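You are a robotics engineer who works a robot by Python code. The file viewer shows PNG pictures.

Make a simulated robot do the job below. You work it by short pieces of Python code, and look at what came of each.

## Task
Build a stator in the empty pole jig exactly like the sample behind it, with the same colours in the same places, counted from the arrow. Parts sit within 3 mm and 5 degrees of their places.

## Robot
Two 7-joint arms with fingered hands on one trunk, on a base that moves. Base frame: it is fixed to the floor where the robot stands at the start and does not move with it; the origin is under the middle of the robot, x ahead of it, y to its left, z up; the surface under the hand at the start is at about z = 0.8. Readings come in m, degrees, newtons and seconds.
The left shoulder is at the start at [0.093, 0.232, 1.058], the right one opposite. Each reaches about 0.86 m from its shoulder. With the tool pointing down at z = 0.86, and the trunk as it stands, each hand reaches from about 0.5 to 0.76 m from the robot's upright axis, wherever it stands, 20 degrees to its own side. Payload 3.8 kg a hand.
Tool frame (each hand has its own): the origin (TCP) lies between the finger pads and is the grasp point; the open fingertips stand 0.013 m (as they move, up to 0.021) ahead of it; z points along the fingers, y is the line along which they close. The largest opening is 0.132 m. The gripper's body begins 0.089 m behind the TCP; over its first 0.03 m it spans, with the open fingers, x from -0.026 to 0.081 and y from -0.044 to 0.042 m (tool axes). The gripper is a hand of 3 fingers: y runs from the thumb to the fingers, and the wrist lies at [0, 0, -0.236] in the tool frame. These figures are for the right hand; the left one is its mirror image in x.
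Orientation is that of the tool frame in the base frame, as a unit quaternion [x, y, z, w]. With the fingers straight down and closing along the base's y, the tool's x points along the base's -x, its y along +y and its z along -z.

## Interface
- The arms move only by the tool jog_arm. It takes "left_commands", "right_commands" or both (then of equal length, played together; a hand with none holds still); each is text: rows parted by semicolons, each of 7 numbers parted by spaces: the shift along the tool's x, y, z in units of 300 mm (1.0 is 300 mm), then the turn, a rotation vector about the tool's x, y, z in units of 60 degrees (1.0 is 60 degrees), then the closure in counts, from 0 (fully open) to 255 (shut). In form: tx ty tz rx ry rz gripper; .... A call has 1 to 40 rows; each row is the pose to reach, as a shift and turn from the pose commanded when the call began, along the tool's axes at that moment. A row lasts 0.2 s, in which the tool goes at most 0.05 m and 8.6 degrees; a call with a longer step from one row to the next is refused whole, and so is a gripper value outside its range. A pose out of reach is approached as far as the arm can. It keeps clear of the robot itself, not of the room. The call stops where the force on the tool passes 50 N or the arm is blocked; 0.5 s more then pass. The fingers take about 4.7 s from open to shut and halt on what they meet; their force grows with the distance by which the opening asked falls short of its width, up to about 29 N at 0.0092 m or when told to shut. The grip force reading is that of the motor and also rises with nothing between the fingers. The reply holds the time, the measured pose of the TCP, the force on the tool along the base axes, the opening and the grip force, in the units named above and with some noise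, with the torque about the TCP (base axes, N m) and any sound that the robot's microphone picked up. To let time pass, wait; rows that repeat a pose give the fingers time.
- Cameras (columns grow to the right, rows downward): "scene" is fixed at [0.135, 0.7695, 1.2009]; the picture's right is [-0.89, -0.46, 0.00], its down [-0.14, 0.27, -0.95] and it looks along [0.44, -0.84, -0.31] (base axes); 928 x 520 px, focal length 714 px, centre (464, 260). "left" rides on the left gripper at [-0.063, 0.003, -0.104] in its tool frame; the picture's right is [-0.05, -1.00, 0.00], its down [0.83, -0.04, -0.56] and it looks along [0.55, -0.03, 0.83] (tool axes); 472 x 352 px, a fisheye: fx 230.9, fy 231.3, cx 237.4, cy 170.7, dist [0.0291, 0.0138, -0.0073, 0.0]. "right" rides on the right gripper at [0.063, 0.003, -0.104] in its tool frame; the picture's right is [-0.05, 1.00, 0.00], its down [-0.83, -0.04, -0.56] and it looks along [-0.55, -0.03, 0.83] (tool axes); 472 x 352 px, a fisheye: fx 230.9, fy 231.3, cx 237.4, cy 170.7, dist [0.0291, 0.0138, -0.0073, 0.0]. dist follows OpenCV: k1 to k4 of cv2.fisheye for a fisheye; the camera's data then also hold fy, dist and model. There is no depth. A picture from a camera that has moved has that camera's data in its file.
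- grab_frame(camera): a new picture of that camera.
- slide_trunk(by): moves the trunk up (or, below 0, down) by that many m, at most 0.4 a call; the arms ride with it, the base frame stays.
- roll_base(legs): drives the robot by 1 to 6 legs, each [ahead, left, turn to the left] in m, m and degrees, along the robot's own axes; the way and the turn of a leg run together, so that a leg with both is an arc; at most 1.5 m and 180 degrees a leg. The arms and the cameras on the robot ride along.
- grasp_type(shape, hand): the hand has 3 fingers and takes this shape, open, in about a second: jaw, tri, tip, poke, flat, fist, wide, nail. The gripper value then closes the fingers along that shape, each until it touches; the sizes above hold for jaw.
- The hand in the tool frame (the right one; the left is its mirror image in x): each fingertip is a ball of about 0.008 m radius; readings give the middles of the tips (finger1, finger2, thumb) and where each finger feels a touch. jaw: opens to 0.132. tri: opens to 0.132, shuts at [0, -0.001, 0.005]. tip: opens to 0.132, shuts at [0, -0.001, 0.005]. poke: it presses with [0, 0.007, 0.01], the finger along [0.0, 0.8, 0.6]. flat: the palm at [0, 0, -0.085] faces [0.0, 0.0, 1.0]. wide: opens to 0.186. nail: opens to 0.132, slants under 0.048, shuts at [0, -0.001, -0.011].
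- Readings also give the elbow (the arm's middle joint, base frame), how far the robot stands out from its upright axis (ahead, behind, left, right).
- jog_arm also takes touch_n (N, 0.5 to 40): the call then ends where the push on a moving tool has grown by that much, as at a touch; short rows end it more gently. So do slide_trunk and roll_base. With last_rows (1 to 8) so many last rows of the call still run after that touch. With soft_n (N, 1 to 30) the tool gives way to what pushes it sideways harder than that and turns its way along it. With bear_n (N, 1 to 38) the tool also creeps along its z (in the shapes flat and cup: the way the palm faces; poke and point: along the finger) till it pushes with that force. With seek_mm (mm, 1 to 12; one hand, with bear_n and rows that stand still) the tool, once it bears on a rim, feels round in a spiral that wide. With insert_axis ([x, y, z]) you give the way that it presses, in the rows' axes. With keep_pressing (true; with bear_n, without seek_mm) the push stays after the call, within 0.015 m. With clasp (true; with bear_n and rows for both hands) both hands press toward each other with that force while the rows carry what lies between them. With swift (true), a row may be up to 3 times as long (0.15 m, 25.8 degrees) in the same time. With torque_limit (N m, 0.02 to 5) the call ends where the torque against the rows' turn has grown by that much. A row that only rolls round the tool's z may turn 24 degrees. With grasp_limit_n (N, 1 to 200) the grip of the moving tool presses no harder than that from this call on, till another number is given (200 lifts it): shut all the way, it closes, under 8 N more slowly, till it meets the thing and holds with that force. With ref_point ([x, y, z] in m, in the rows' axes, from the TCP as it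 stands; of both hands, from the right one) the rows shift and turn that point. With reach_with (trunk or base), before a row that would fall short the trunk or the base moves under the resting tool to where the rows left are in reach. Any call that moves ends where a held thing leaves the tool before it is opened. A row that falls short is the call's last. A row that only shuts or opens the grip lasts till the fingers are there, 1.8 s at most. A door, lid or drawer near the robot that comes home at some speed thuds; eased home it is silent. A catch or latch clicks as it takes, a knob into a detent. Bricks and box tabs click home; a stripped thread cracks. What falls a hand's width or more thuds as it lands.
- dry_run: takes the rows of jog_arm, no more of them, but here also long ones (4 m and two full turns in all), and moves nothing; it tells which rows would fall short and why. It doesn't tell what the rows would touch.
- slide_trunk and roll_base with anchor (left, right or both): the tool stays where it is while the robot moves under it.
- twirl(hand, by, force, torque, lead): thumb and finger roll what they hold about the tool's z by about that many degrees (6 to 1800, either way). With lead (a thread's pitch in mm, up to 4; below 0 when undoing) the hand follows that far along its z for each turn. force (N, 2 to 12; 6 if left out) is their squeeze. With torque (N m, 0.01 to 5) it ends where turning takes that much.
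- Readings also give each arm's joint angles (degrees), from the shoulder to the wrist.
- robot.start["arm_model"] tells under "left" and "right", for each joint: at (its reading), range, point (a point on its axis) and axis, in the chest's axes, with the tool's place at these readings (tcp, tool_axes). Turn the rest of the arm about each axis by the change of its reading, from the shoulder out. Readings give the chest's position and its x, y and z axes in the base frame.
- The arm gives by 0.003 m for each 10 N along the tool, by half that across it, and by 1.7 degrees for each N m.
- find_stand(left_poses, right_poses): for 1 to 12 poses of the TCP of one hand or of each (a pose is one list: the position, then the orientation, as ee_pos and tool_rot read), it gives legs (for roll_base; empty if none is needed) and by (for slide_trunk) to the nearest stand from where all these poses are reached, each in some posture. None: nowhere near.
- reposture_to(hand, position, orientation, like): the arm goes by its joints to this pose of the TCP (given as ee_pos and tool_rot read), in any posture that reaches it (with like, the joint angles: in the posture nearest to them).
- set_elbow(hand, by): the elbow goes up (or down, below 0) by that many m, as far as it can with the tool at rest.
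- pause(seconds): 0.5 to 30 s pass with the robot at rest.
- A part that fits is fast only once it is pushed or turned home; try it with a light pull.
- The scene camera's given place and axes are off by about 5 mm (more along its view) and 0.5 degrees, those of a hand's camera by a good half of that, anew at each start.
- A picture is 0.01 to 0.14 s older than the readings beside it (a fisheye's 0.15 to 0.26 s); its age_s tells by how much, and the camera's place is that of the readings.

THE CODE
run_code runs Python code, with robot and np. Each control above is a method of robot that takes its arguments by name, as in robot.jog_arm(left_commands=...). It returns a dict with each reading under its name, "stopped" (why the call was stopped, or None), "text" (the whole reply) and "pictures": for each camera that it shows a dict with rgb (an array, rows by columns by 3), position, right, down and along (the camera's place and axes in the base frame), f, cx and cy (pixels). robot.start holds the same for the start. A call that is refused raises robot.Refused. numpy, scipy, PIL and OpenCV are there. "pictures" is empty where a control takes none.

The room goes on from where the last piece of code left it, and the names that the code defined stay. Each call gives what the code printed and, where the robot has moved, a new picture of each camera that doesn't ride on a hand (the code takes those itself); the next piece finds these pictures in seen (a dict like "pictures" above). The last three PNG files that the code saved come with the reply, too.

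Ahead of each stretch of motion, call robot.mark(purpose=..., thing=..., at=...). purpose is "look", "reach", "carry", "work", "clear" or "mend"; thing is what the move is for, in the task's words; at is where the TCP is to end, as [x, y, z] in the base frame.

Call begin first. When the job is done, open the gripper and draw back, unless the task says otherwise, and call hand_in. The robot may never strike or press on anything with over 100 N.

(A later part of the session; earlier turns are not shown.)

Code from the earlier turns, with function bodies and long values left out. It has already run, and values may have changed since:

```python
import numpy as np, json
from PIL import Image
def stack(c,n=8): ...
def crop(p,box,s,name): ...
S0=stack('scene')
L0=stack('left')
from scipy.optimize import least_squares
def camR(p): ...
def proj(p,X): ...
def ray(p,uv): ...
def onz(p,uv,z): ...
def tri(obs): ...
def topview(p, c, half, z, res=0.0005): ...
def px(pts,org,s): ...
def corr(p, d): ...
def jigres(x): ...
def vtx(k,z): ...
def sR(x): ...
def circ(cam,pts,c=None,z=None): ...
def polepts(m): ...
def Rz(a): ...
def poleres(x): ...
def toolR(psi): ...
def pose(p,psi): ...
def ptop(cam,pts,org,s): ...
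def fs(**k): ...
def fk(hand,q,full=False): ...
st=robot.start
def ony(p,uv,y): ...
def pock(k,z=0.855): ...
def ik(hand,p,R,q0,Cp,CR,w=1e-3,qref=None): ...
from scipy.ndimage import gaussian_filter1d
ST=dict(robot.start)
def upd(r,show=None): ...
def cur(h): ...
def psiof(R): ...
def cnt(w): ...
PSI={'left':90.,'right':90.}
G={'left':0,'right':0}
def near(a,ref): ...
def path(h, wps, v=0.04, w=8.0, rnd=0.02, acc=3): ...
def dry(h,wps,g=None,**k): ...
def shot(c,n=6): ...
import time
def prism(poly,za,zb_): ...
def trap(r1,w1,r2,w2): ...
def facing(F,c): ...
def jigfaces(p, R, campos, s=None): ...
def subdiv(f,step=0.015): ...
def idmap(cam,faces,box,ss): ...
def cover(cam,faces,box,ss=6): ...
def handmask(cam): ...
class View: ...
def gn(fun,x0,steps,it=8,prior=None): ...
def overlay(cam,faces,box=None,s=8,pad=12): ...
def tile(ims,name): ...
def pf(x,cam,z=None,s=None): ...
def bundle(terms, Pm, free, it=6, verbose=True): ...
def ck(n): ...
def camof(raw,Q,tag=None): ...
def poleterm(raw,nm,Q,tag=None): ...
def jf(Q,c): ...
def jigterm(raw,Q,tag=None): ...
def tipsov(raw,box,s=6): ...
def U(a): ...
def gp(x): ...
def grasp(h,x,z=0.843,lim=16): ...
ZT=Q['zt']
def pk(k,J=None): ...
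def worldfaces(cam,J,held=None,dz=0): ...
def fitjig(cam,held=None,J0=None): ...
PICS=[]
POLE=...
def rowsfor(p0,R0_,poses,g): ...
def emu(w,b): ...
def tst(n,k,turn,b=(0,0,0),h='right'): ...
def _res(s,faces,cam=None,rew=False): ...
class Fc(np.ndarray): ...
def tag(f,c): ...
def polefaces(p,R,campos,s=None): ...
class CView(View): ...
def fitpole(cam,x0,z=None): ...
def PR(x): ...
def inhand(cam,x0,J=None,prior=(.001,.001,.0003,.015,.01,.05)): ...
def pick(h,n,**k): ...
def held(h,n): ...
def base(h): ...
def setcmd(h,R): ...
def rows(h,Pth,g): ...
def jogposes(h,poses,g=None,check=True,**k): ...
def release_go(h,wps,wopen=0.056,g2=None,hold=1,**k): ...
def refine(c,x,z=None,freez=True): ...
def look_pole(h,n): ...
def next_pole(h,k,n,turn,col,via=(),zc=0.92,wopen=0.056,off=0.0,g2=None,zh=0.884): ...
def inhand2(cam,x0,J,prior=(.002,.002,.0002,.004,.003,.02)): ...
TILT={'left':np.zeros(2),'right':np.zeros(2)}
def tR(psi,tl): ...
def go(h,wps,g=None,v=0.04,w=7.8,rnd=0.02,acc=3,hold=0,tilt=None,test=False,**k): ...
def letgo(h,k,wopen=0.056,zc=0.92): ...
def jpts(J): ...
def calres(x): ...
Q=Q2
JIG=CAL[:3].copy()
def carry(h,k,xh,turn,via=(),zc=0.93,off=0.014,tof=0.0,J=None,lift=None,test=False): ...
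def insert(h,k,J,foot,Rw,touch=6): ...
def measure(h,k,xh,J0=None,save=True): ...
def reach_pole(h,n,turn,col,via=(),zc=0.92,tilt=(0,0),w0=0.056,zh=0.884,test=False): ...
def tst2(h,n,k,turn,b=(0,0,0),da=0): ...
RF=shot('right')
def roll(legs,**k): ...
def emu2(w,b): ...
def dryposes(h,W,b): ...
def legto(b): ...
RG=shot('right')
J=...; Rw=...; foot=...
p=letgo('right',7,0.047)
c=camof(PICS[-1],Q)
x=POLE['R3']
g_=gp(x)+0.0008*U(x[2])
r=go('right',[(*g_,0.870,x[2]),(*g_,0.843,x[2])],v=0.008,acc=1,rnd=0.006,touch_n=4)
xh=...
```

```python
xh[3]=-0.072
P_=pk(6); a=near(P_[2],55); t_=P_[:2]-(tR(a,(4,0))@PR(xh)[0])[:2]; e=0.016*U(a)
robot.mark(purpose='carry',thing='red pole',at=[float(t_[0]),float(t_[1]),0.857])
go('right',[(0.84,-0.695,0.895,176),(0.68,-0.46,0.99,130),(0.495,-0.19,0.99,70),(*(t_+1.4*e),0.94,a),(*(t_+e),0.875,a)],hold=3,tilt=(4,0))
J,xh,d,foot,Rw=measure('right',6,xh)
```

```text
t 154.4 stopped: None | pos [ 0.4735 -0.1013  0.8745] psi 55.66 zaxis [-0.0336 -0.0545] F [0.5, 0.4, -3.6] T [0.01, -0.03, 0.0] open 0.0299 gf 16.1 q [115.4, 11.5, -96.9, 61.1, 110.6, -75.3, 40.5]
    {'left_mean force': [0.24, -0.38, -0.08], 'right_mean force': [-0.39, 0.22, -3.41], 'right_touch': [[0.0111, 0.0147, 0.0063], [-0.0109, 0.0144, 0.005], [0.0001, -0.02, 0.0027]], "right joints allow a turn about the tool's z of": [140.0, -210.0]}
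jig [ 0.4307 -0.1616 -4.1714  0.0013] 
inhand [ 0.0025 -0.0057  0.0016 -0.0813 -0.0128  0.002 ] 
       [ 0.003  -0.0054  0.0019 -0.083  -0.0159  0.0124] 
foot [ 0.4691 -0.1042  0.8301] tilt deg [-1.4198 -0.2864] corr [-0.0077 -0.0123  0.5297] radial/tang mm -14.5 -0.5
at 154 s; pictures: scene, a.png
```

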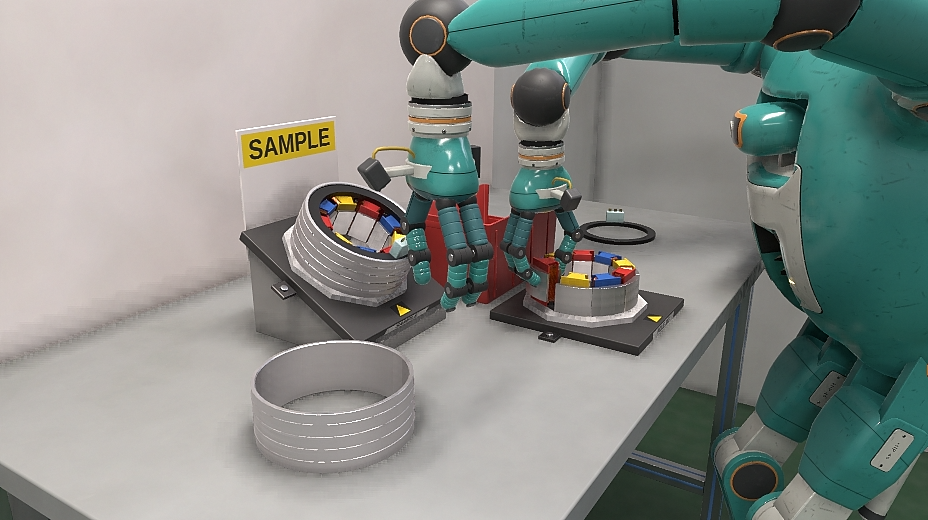

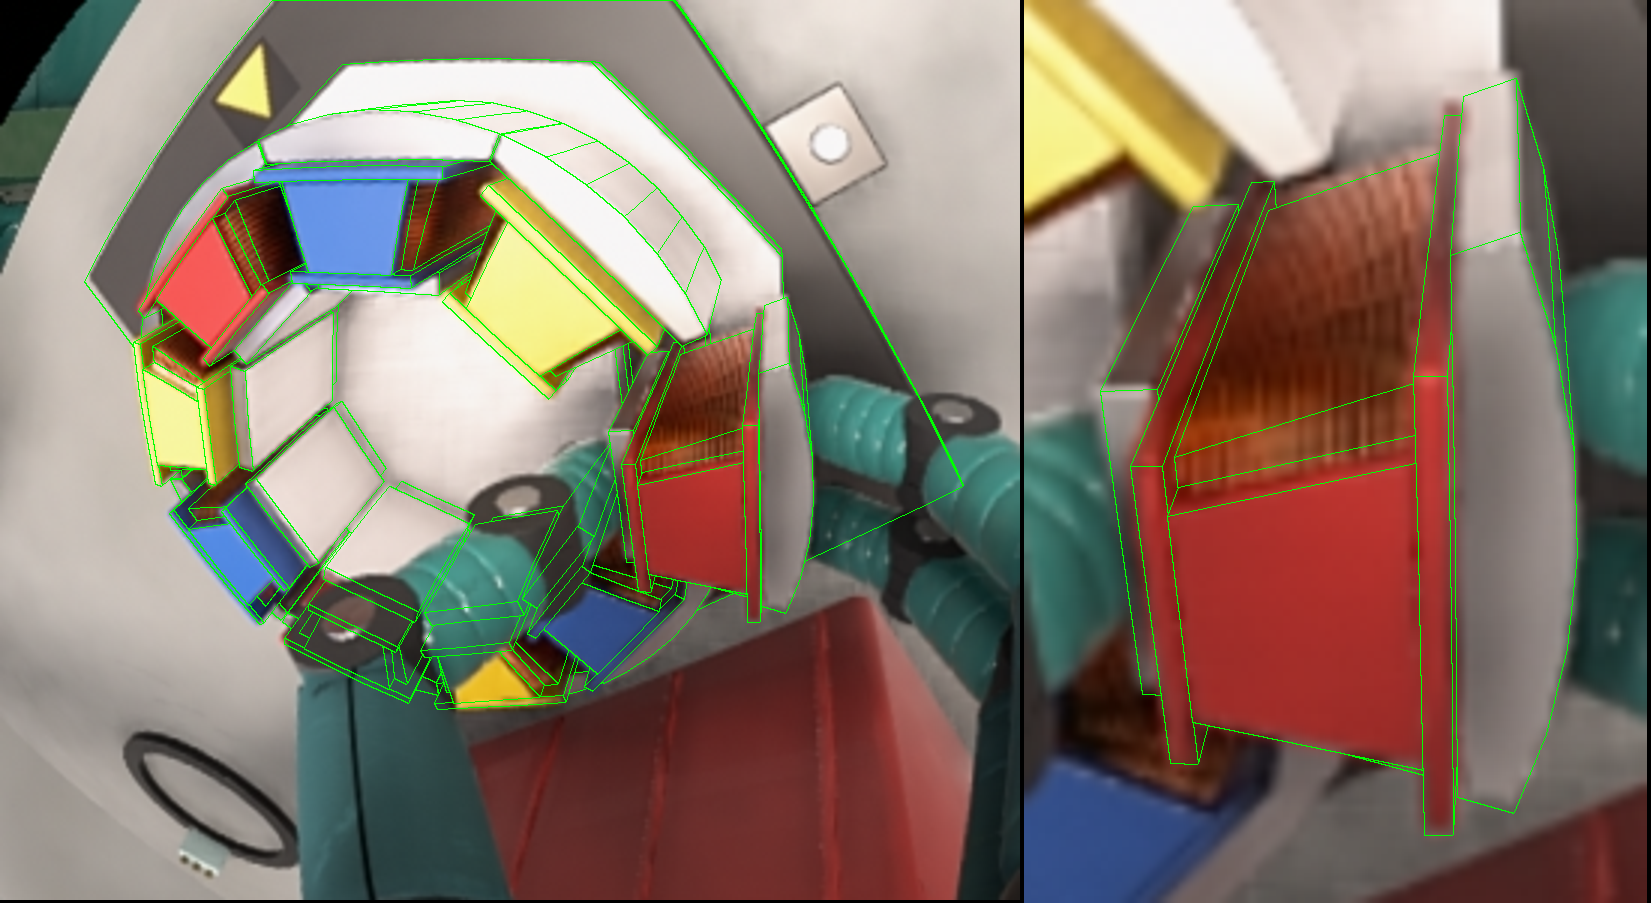

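```python
dz=insert('right',6,J,foot,Rw)
```

```text
t 157.3 stopped: stopped in row 11 (right hand): the force on the tool changed by as much as was asked; the commanded pose now lies on the row's line, as far along as the tool got | pos [ 0.4666 -0.113   0.8594] psi 56.16 zaxis [-0.0508 -0.0639] F [0.8, 0.0, -2.0] T [-0.02, -0.02, 0.01] open 0.0302 gf 16.1 q [113.7, 12.8, -97.0, 64.7, 109.4, -74.0, 41.9]
    {'right_touch': [[0.0115, 0.0148, 0.0054], [-0.0111, 0.0143, 0.005], [-0.0006, -0.0203, 0.0026]], "right joints allow a turn about the tool's z of": [150.0, -210.0], 'stopped in row 11 (right hand)': "the force on the tool changed by as much as was asked; the commanded pose now lies on the row's line, as far along as the tool got"}
foot rel pocket mm: radial 0.1 tang 0.0 z 2.4
at 157 s; pictures: scene, c.png
```

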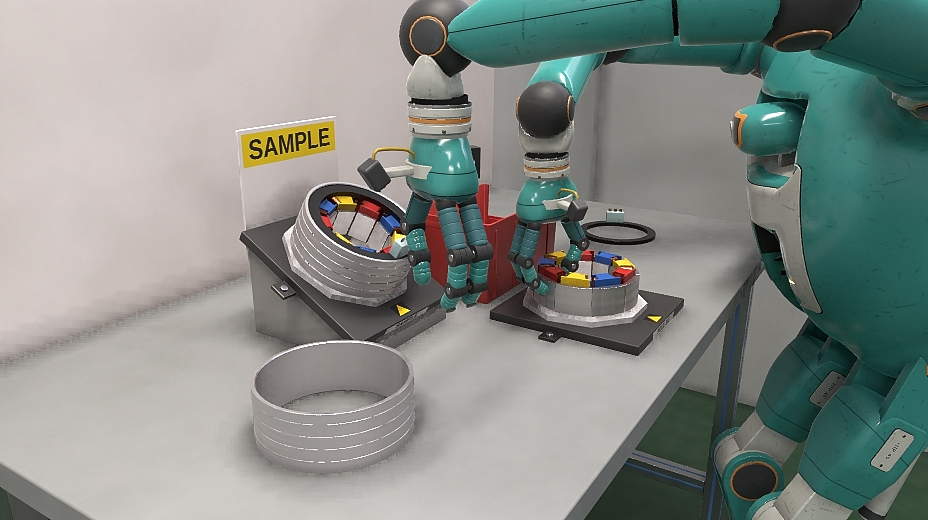

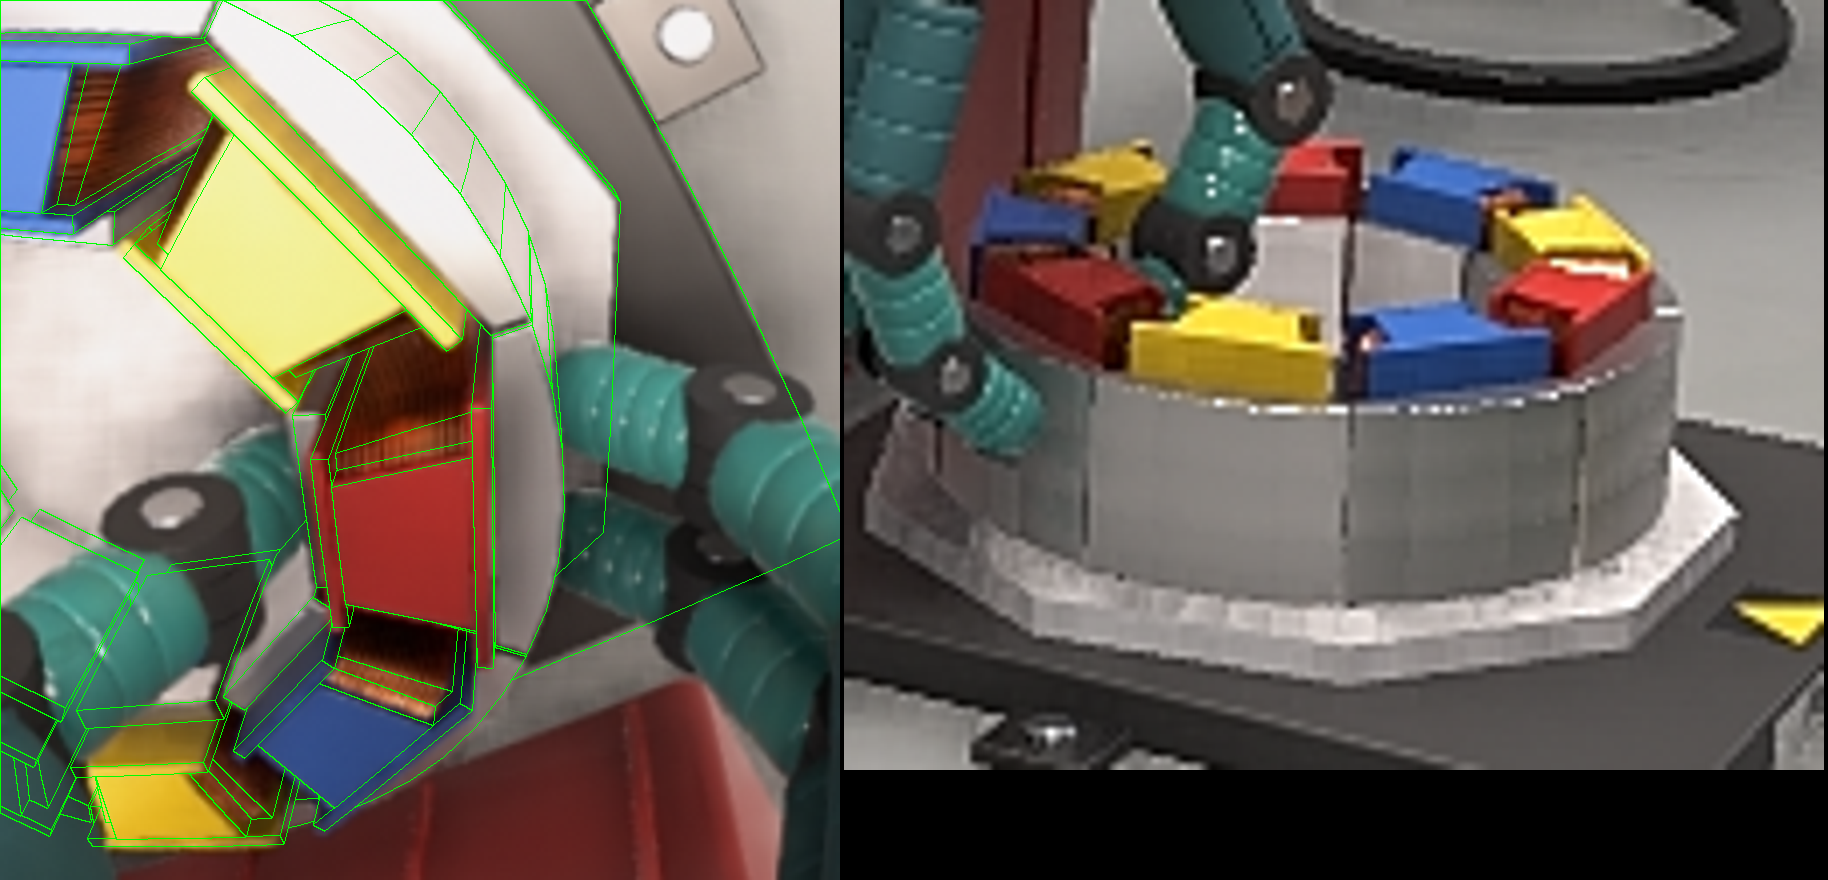

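```python
def tubefaces(p,R,campos,ri,ro,h,n=72,grp=4,split=False):
    c=R.T@(campos-p); a=np.arange(n+1)*2*np.pi/n; E=np.c_[np.cos(a),np.sin(a)]; inn=[];out=[];top=[]
    for j in range(0,n,grp):
        I=[];O=[];T=[]
        for i in range(j,j+grp):
            I+=facing([np.array([[*E[i+1]*ri,0],[*E[i]*ri,0],[*E[i]*ri,h],[*E[i+1]*ri,h]])],c)
            O+=facing([np.array([[*E[i]*ro,0],[*E[i+1]*ro,0],[*E[i+1]*ro,h],[*E[i]*ro,h]])],c)
        T=[np.c_[np.vstack([E[j:j+grp+1]*ro,E[j:j+grp+1][::-1]*ri]),np.full(2*grp+2,h)]]
        for L_,F in ((inn,I),(out,O),(top,T)):
            if F: L_.append([f@R.T+p for f in F])
    return (inn,out,top) if split else inn+out+top
def ringfaces(p,R,campos,s):
    ri,ro,h,b1,b2,bw,bh=s; c=R.T@(campos-p); F=tubefaces(p,R,campos,ri,ro,h)
    F+=[f@R.T+p for f in facing(prism(trap(b1,bw,b2,bw),h,bh),c)]
    m=(b1+b2)/2
    F+=[[f@R.T+p for t in (-0.011,0,0.011) for f in facing(prism([(m-.0025,t-.0025),(m+.0025,t-.0025),(m+.0025,t+.0025),(m-.0025,t+.0025)],bh,bh+0.002),c)]]
    return F
cams=[camof(p_,Q) for p_ in (RF,RG,PICS[13],PICS[3],S0)]
print(onz(cams[0],px([(562,288),(478,447)],(0,0),3),0.806),onz(cams[0],px([(478,447)],(0,0),3),0.828))
rs=np.array([0.059,0.073,0.007,0.060,0.072,0.018,0.027]); RP={}
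Pm={f's{i}':v for i,v in enumerate(rs)}; fr={f's{i}':(3e-4,0.003) for i in range(7)}; terms=[]
def rterm(i,c):
    faces=lambda q:ringfaces(np.array([q[f'x{i}'],q[f'y{i}'],ZT+q[f'z{i}']]),Rz(np.radians(q[f'a{i}'])),c['position'],[q[f's{j}'] for j in range(7)])
    v=View(c,faces(Pm),7); v.chroma=False
    return ([f'x{i}',f'y{i}',f'z{i}',f'a{i}']+[f's{j}' for j in range(7)],lambda q,rew:v.res(faces(q),rew=rew)),faces
FF=[]
c0=onz(cams[0],px((562,288),(0,0),3),0.806); b0=onz(cams[0],px((478,447),(0,0),3),0.828); a0=np.degrees(np.arctan2(*(b0-c0)[1::-1]))
for i,c in enumerate(cams):
    Pm.update({f'x{i}':c0[0],f'y{i}':c0[1],f'z{i}':0.,f'a{i}':a0}); fr.update({f'x{i}':(6e-4,.02),f'y{i}':(6e-4,.02),f'z{i}':(5e-4,.0003),f'a{i}':(.6,10)})
    t_,f_=rterm(i,c); terms.append(t_); FF.append(f_)
t=time.time(); Pm,_=bundle(terms,Pm,fr,it=10,verbose=False); print(time.time()-t,{k:round(float(v),4) for k,v in Pm.items()}); RP=dict(Pm)
tile([overlay(c,f_(Pm),s=4,pad=4) for c,f_ in list(zip(cams,FF))[:3]],'a.png'); tile([overlay(c,f_(Pm),s=8,pad=4) for c,f_ in list(zip(cams,FF))[3:]],'b.png')
cS=camof(S0,Q); hf=lambda x,c:tubefaces(np.array([x[0],x[1],ZT]),np.eye(3),c['position'],*x[2:5])
x=np.array([0.556,0.258,0.0755,0.0795,0.06])
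for pad in (8,4):
    v=View(cS,hf(x,cS),pad); v.chroma=False; x=gn(lambda x,rew:v.res(hf(x,cS),rew=rew),x,[5e-4]*5,it=10)
print(x); HP=x.copy(); tile([overlay(cS,hf(x,cS),s=7,pad=4)],'c.png')
```

```text
[[ 0.5041 -0.5763  0.806 ]
 [ 0.5328 -0.6598  0.806 ]] [ 0.5291 -0.6458  0.828 ]
20.802225828170776 {'s0': 0.0601, 's1': 0.0744, 's2': 0.0068, 's3': 0.059, 's4': 0.0671, 's5': 0.0174, 's6': 0.0265, 'x0': 0.506, 'y0': -0.5823, 'z0': 0.0001, 'a0': -69.6147, 'x1': 0.5051, 'y1': -0.5808, 'z1': -0.0001, 'a1': -69.9951, 'x2': 0.5072, 'y2': -0.5785, 'z2': -0.0002, 'a2': -69.9518, 'x3': 0.506, 'y3': -0.5827, 'z3': 0.0003, 'a3': -68.8199, 'x4': 0.5039, 'y4': -0.5782, 'z4': -0.0, 'a4': -70.594}
[0.5551 0.2544 0.0767 0.0808 0.058 ]
at 157 s; pictures: a.png, b.png, c.png
```

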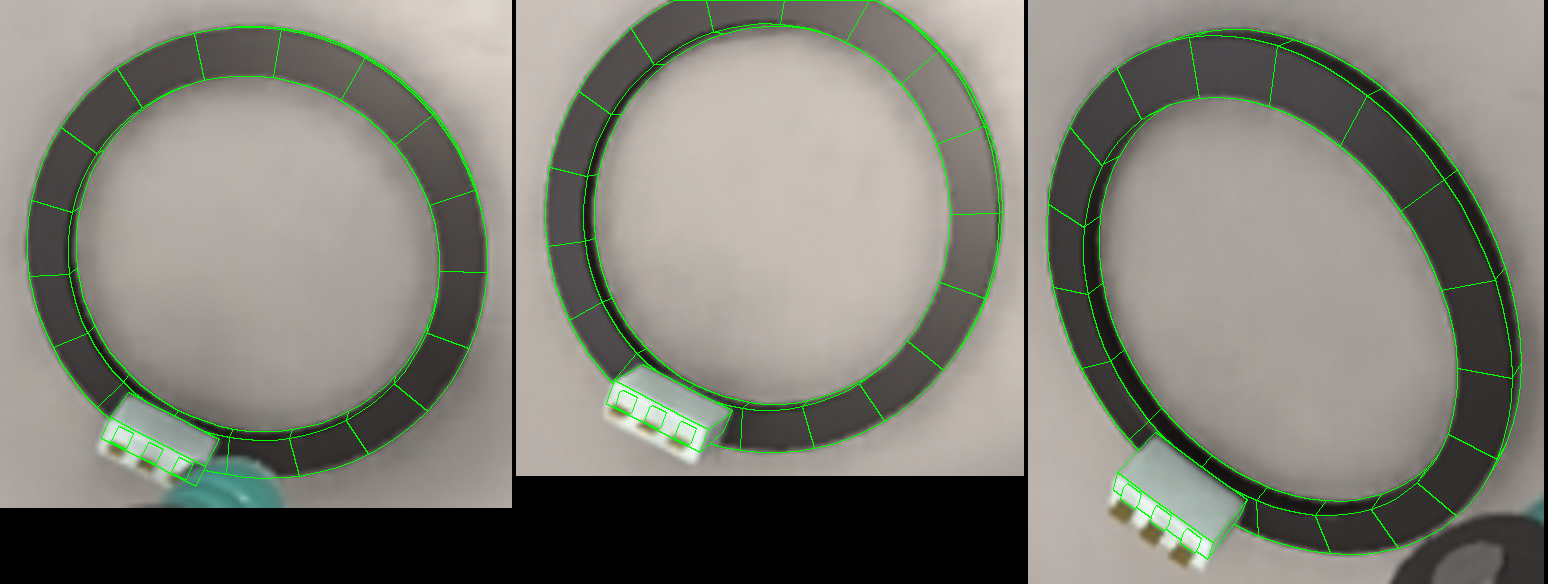

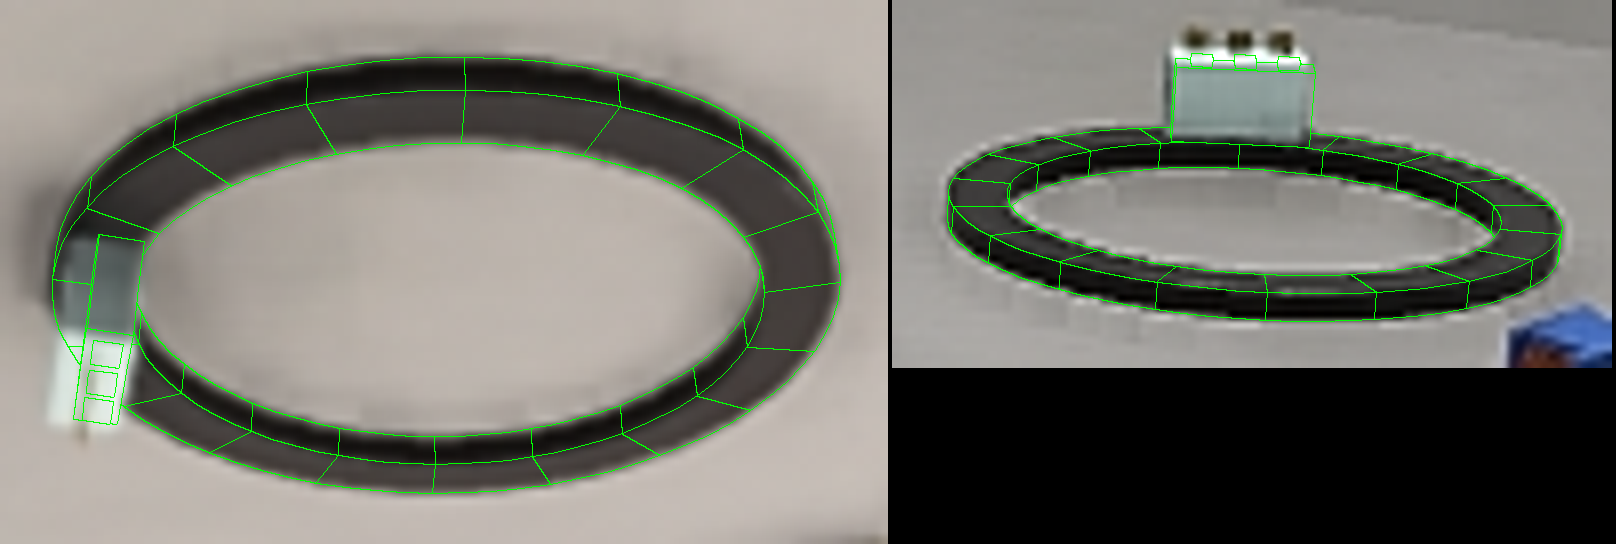

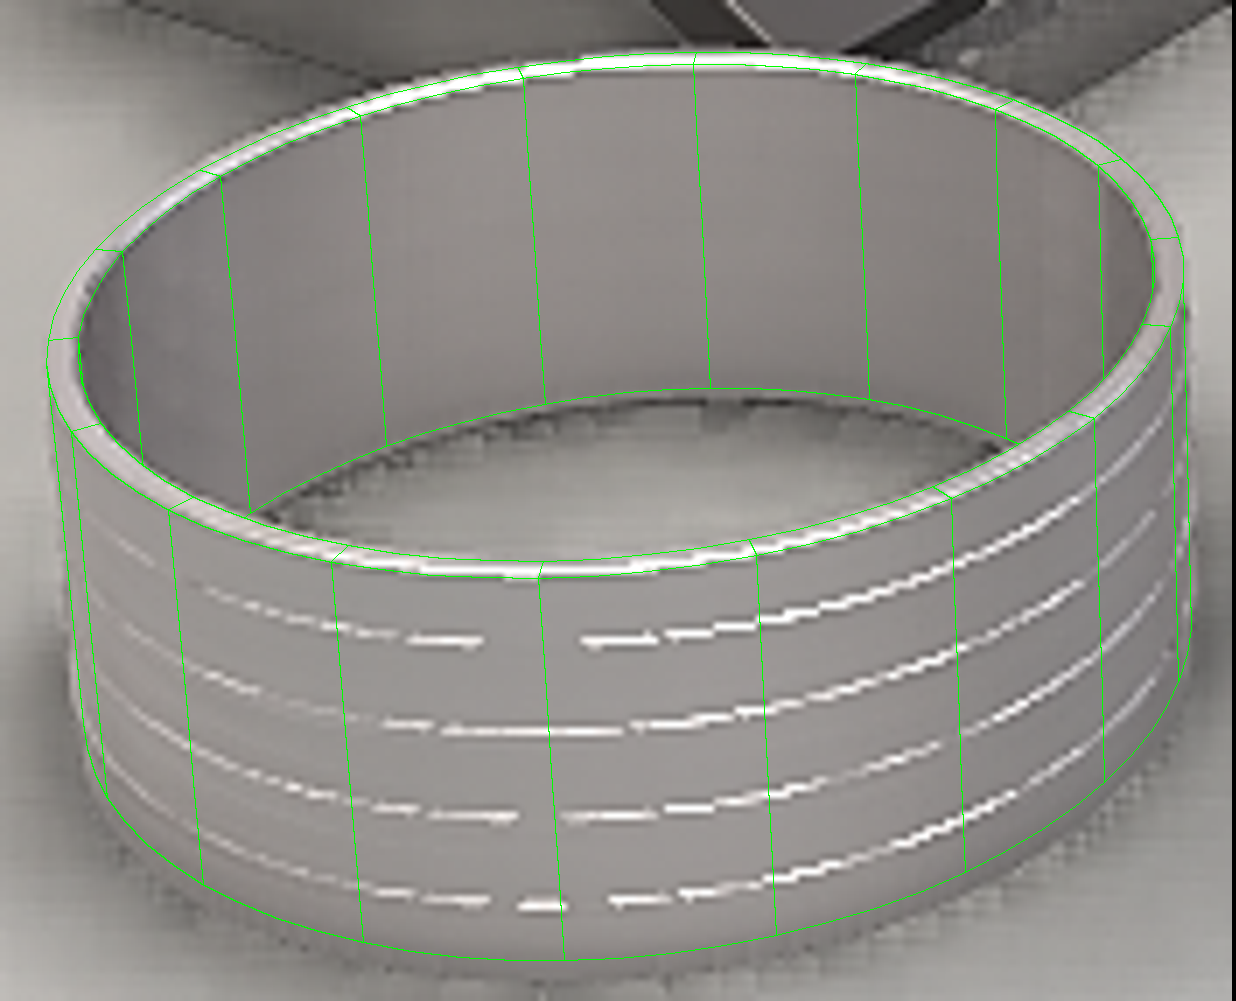

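```python
TILT['right']=np.array([4.6,0])
p=letgo('right',6,0.05)
RING=np.array([0.506,-0.581,-69.8]); blk=RING[:2]+0.066*U(RING[2])
robot.mark(purpose='clear',thing='red pole',at=[float(blk[0]),float(blk[1]),0.885])
g0=G['right']
go('right',[(p[0],p[1],0.925,PSI['right']),(0.465,-0.33,0.94,80),(blk[0]-0.005,blk[1]+0.02,0.91,110.2),(*blk,0.885,110.2)],hold=1,tilt=(-6,0),g=lambda P_:[g0]*6+[cnt(0.036)]*(len(P_)-6))
WL=[(0.555,0.255,0.9,135,0),(0.555,0.255,0.83,135,0),(0.55,0.255,0.93,135,0),(0.46,0.14,0.93,120,0),(0.43,-0.16,0.93,90,0),(0.43,-0.16,0.85,90,0)]
WR=[(*blk,0.885,110,-6),(*blk,0.826,110,-6),(*blk,0.93,110,-6),(0.42,-0.4,0.94,50,-6),(0.364,-0.156,0.94,-4.4,-6),(0.364,-0.156,0.895,-4.4,-6)]
for b_ in ((0.04,-0.18,5),(0.06,-0.22,10),(0.07,-0.25,10)): dryposes('left',WL,b_); dryposes('right',WR,b_)
S=shot('scene'); c=camof(S,Q); tile([overlay(c,worldfaces(c,JIG),(510,240,670,340),s=6),np.array(crop(S,(510,240,670,340),6,'t.png'))],'a.png')
```

```text
t 158.4 stopped: None | pos [ 0.4649 -0.1132  0.8571] psi 56.16 zaxis [-0.0508 -0.0639] F [0.2, 0.4, 0.3] T [-0.01, -0.03, 0.0] open 0.0501 gf 0.1 q [113.7, 12.9, -97.0, 65.0, 109.3, -73.9, 42.1]
    {'left_mean force': [-0.01, 0.14, 0.11], 'right_mean force': [0.75, 0.16, -0.29], "right joints allow a turn about the tool's z of": [150.0, -210.0]}
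t 162.5 stopped: None | pos [ 0.5295 -0.6432  0.8848] psi 110.31 zaxis [-0.034   0.0994] F [-1.1, 0.0, -0.5] T [-0.02, 0.0, 0.0] open 0.0349 gf 0.2 q [103.6, 120.1, -109.4, 135.8, 93.8, -61.0, -50.8]
    {"right joints allow a turn about the tool's z of": [220.0, -120.0]}
(0.04, -0.18, 5) every row is in reach
(0.04, -0.18, 5) every row is in reach
(0.06, -0.22, 10) every row is in reach
(0.06, -0.22, 10) every row is in reach
(0.07, -0.25, 10) every row is in reach
(0.07, -0.25, 10) every row is in reach
at 163 s; pictures: scene, t.png, a.png
```

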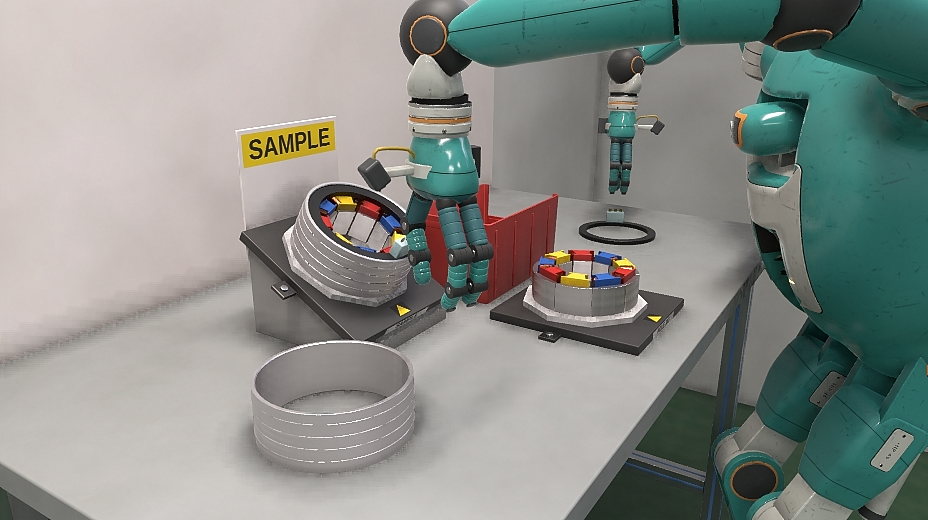

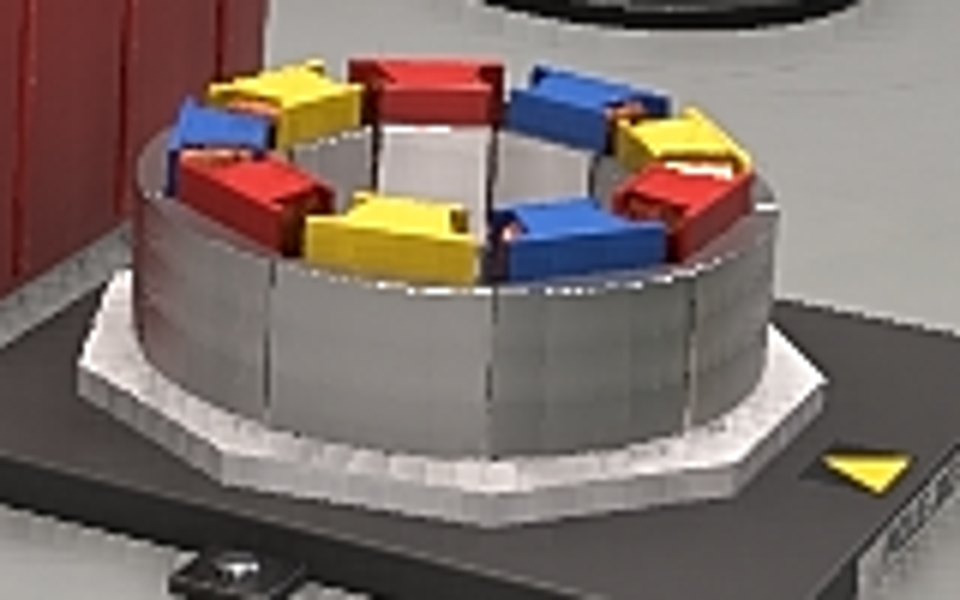

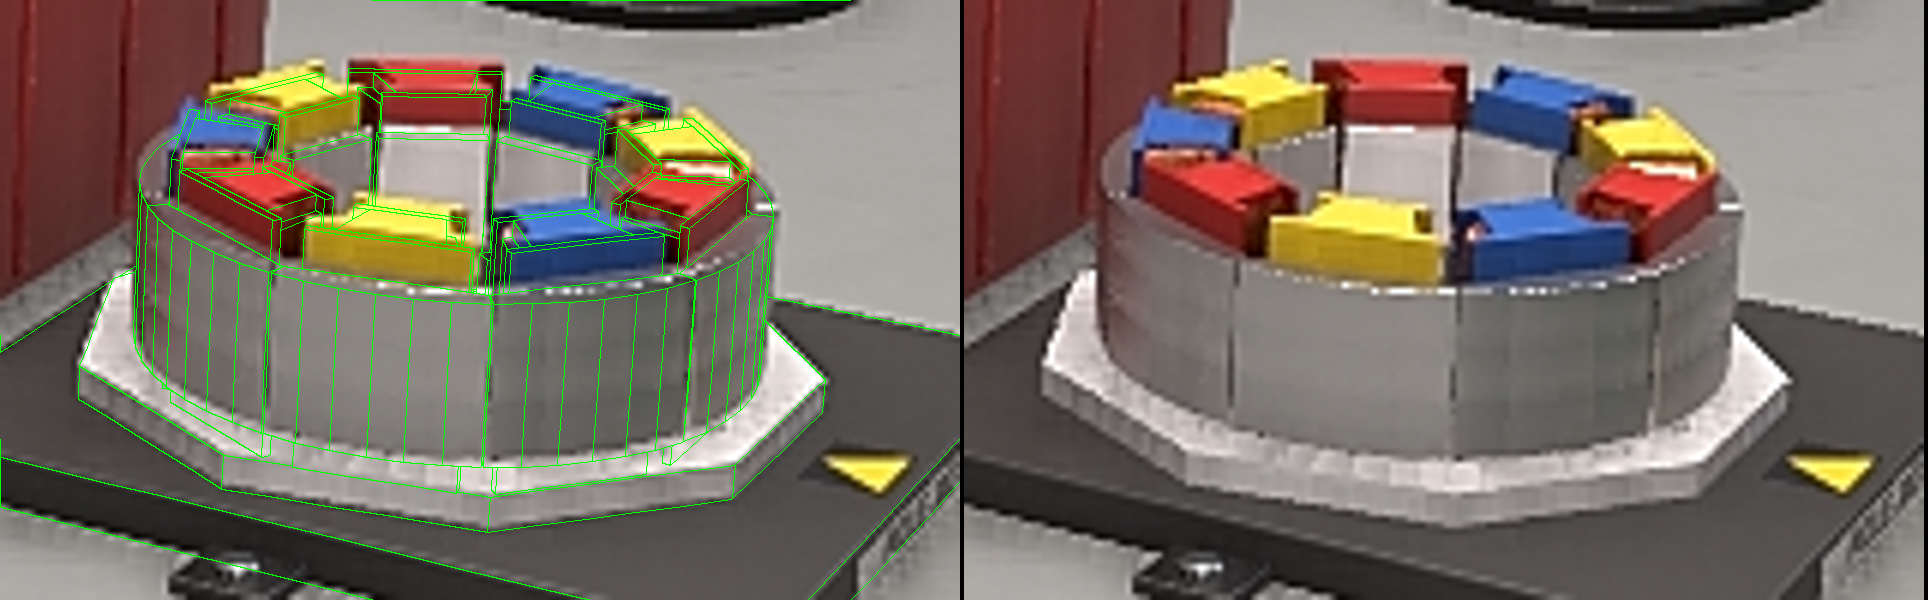

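```python
robot.mark(purpose='reach',thing='housing',at=[0.555,0.255,0.83])
r=roll([legto((0.055,-0.21,8))],anchor='both')
if not r['stopped']:
    r=upd(robot.grasp_type(shape='wide',hand='left'),'left'); G['left']=0; print(ST['left_fingertips'])
    go('left',[(0.548,0.252,0.905,140),(0.555,0.255,0.875,140)],hold=2,v=0.03)
    LH=shot('left'); PICS.append(LH); c=camof(LH,Q); tile([overlay(c,hf(HP,c),(0,0,472,352),s=3)],'a.png')
    S=shot('scene'); crop(S,(200,170,470,480),4,'b.png')
```

```text
t 167.7 stopped: None | pos [0.466  0.1915 0.9509] psi 150.00 zaxis [-0.0037  0.0025] F [-0.2, -0.1, 0.0] T [-0.01, 0.01, 0.0] open 0.056 gf 0.1 q [113.0, 86.3, -101.0, 106.2, -75.7, 75.0, 1.2]
[0.0577, -0.2068, 7.9] [0.0675, -0.2049, 1.1508] [[0.9517, 0.1344, -0.2761], [-0.1399, 0.9902, -0.0003], [0.2733, 0.0389, 0.9611]] [ 0.5304 -0.6417  0.886 ] {'left': np.float64(150.00148983780133), 'right': np.float64(110.30960627490185)}
t 168.6 stopped: None | pos [0.4661 0.1912 0.951 ] psi 150.00 zaxis [-0.002   0.0035] F [0.8, -1.0, 0.5] T [0.03, -0.04, 0.0] open 0.1559 gf 0.2 q [113.0, 86.3, -101.0, 106.2, -75.7, 75.0, 1.2]
[[-0.0112, 0.1014, -0.0105], [0.0118, 0.1009, -0.0117], [0.0003, -0.0992, -0.0127]]
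t 170.7 stopped: None | pos [0.5568 0.2553 0.8732] psi 140.41 zaxis [0.0019 0.0053] F [0.1, 0.2, 0.9] T [-0.02, 0.01, -0.01] open 0.1854 gf 0.0 q [100.5, 71.8, -99.3, 75.2, -73.6, 69.9, -26.9]
    {'left_mean force': [-0.21, -0.17, -0.01], 'right_mean force': [-0.31, -0.17, -0.05], "left joints allow a turn about the tool's z of": [140.0, -210.0]}
at 171 s; pictures: scene, a.png, b.png
```

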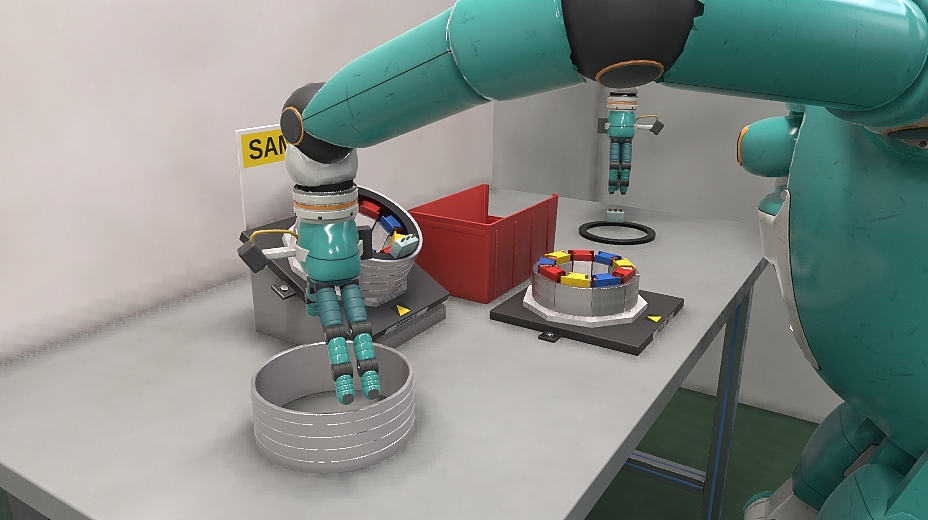

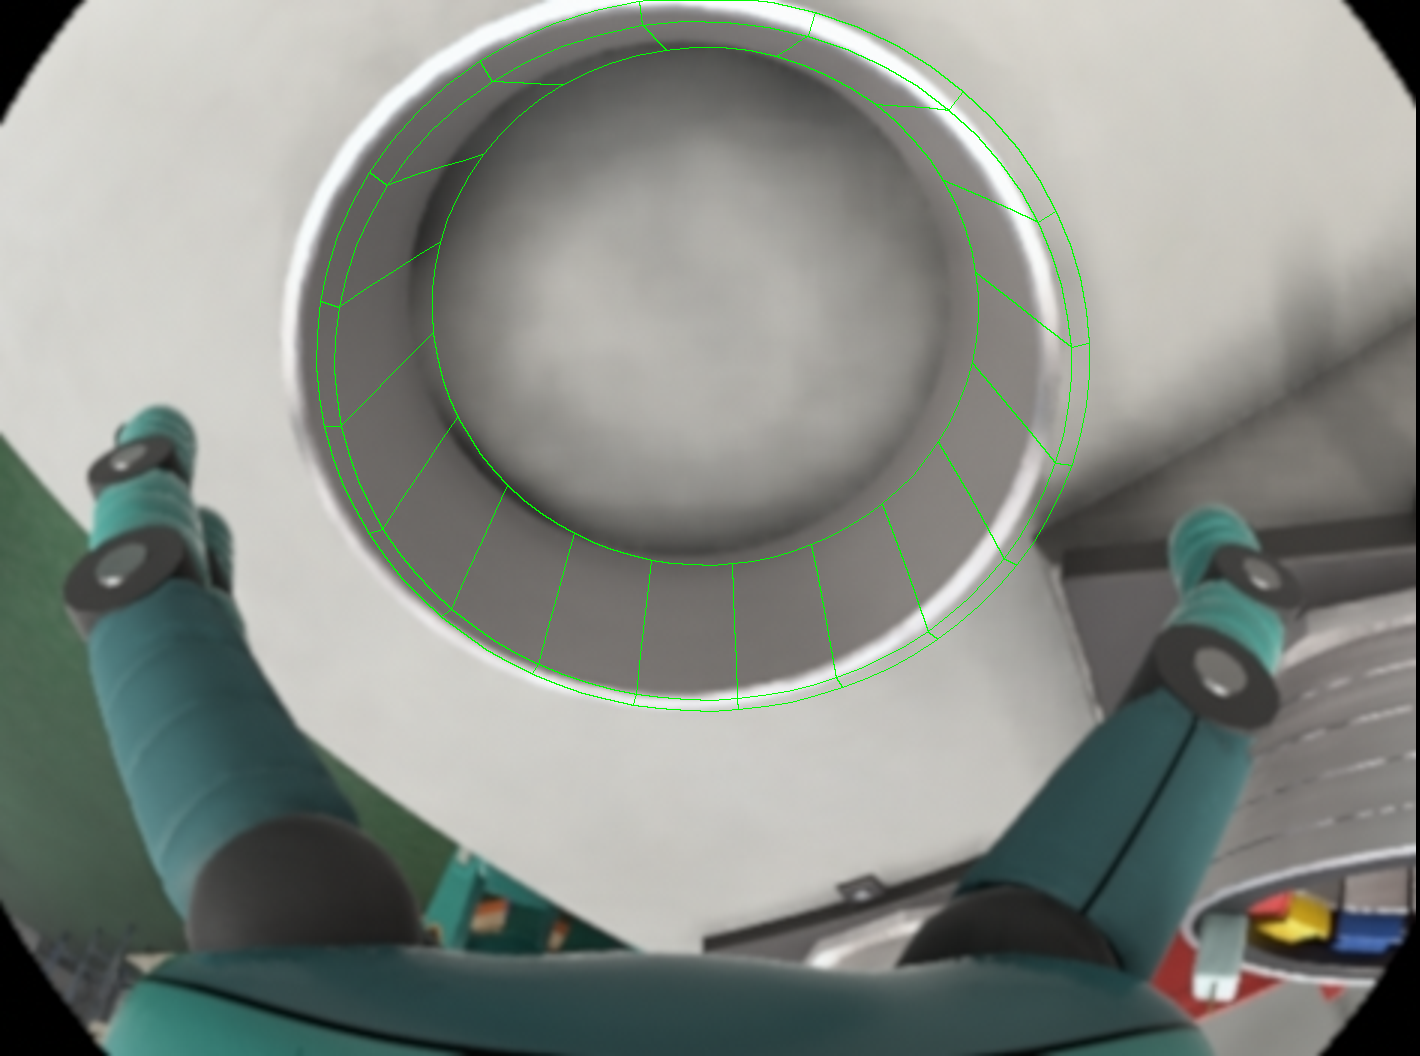

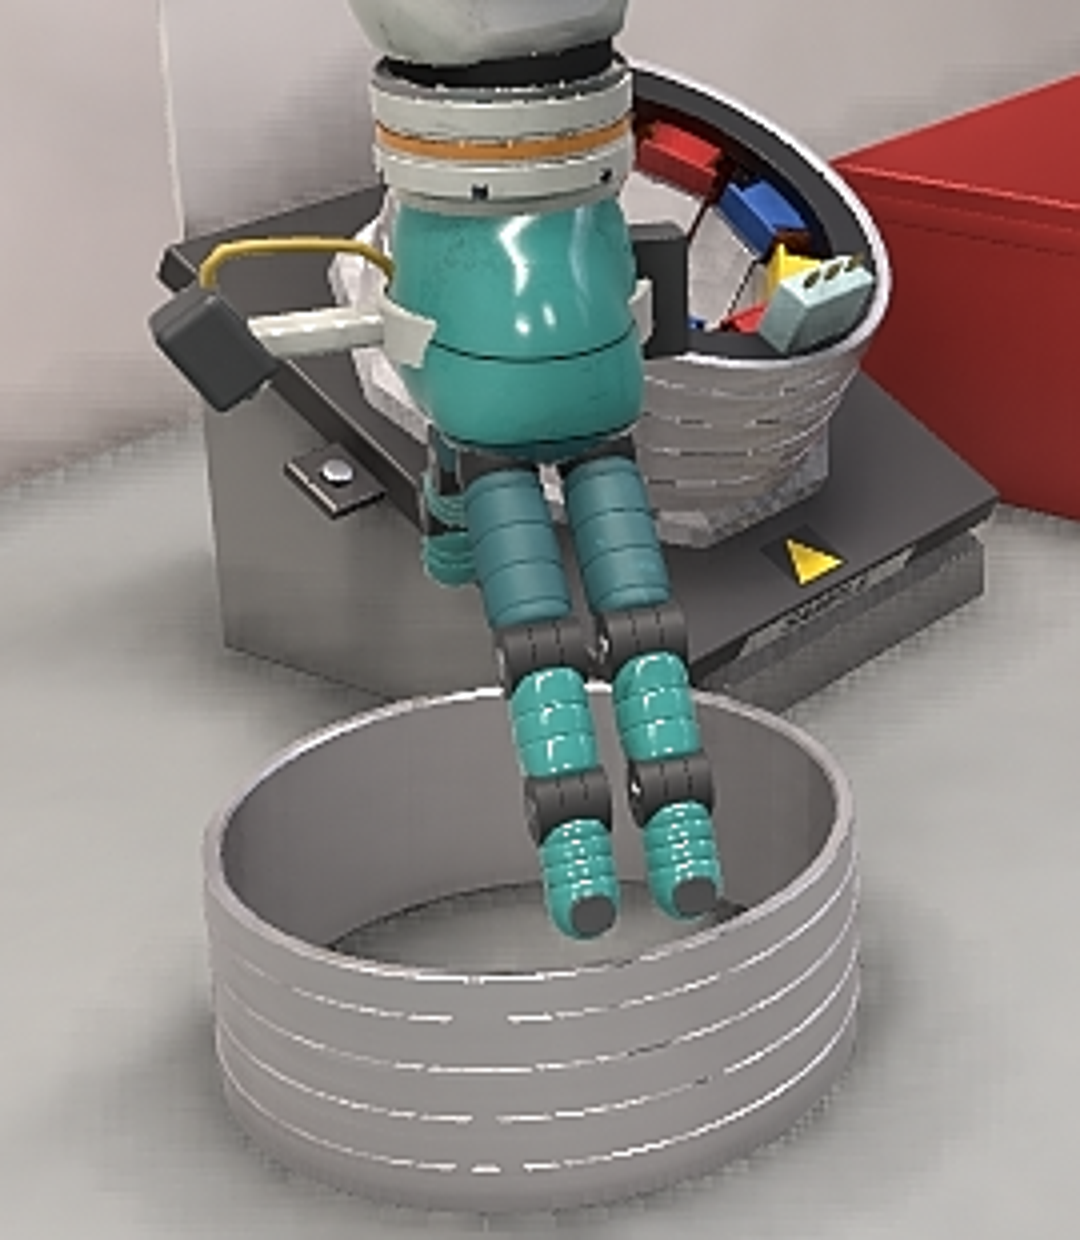

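```python
from scipy.ndimage import map_coordinates
def hub(raw,uv,xp):
    c=camof(raw,Q); p,R=raw['tcp']; o=R.T@(c['position']-p); d=R.T@ray(c,uv)[0]; return o+d*(xp-o[0])/d[0]
print('wide finger',hub(LH,px((125,458),(0,0),3),-0.021),hub(LH,px((122,565),(0,0),3),-0.0225),'thumb',hub(LH,px((1262,574),(0,0),3),-0.0105),hub(LH,px((1220,670),(0,0),3),-0.012),ST['left_fingertips'])
L0['tcp']=(np.array(st['left_ee_pos']),toolR(90))
print('jaw finger',hub(L0,px((179,276),(0,0),2),-0.021),hub(L0,px((143,349),(0,0),2),-0.0225),'thumb',hub(L0,px((737,337),(0,0),2),-0.0105),hub(L0,px((750,415),(0,0),2),-0.012))
def rimpts(c,P0,R,r0,span=0.012,n=90,mode='ridge',pol=1,thr=8):
    g=c['rgb'].astype(float).mean(2); hm=handmask(c); a=np.arange(n)*2*np.pi/n; rr=r0+np.arange(-span,span,0.0001); out=[]
    for t in a:
        X_=P0+np.outer(rr,R@[np.cos(t),np.sin(t),0]); uv=proj(c,X_)
        if uv.min()<1 or uv[:,0].max()>g.shape[1]-2 or uv[:,1].max()>g.shape[0]-2 or hm[uv[:,1].astype(int),uv[:,0].astype(int)].any(): continue
        pr=map_coordinates(g,uv[:,::-1].T,order=3); dd=pol*gaussian_filter1d(pr,4,order=1)*10; i=dd.argmax()
        if dd[i]>thr and 2<i<len(rr)-3: out.append(uv[i])
    return np.array(out)
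def circfit(c,uv,z,c0,r=None):
    P_=onz(c,uv,z)[:,:2]
    f=least_squares(lambda x:(np.linalg.norm(P_-x[:2],axis=1)-(x[2] if r is None else r))*1e3,[*c0,0.076],loss='soft_l1',f_scale=0.3); return f.x,np.median(np.abs(f.fun)),len(uv)
c=camof(LH,Q); hc=np.array([0.552,0.262])
for sp in (0.008,0.003):
    uv=rimpts(c,np.r_[hc,ZT+0.059],np.eye(3),0.076,sp); x,e,n=circfit(c,uv,ZT+0.059,hc); hc=x[:2]; print('inner top',x,e,n)
uv2=rimpts(c,np.r_[hc,ZT+0.059],np.eye(3),0.080,0.002,pol=-1,thr=4); print('outer top',circfit(c,uv2,ZT+0.059,hc))
uv3=rimpts(c,np.r_[hc,ZT],np.eye(3),0.076,0.003,thr=2); print('inner bottom',circfit(c,uv3,ZT,hc))
for z in (0.057,0.058,0.060,0.061): print(z,circfit(c,uv,ZT+z,hc))
tile([overlay(c,hf([*hc,0.076,0.080,0.059],c),(0,0,472,352),s=3)],'a.png')
```

```text
wide finger [-0.021   0.0846 -0.0365] [-0.0225  0.0626 -0.0612] thumb [-0.0105 -0.0862 -0.0394] [-0.012  -0.0614 -0.06  ] [[-0.0118, 0.103, -0.0126], [0.0123, 0.1018, -0.0119], [0.0004, -0.1019, -0.0162]]
jaw finger [-0.021   0.0693 -0.0134] [-0.0225  0.0574 -0.0456] thumb [-0.0105 -0.0706 -0.0136] [-0.012  -0.0568 -0.0448]
inner top [0.5506 0.2617 0.0765] 0.27049137828474845 79
inner top [0.5506 0.2616 0.0764] 0.2578914527271159 83
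outer top (array([0.5502, 0.2608, 0.0805]), np.float64(0.0867903136892792), 74)
inner bottom (array([0.5504, 0.2608, 0.0758]), np.float64(0.104251184610063), 89)
0.057 (array([0.5498, 0.2609, 0.0777]), np.float64(0.2625555762369308), 83)
0.058 (array([0.5502, 0.2613, 0.077 ]), np.float64(0.26022171432869834), 83)
0.06 (array([0.5509, 0.262 , 0.0758]), np.float64(0.25556482111398215), 83)
0.061 (array([0.5513, 0.2623, 0.0751]), np.float64(0.25324172734161876), 83)
at 171 s; pictures: a.png
```

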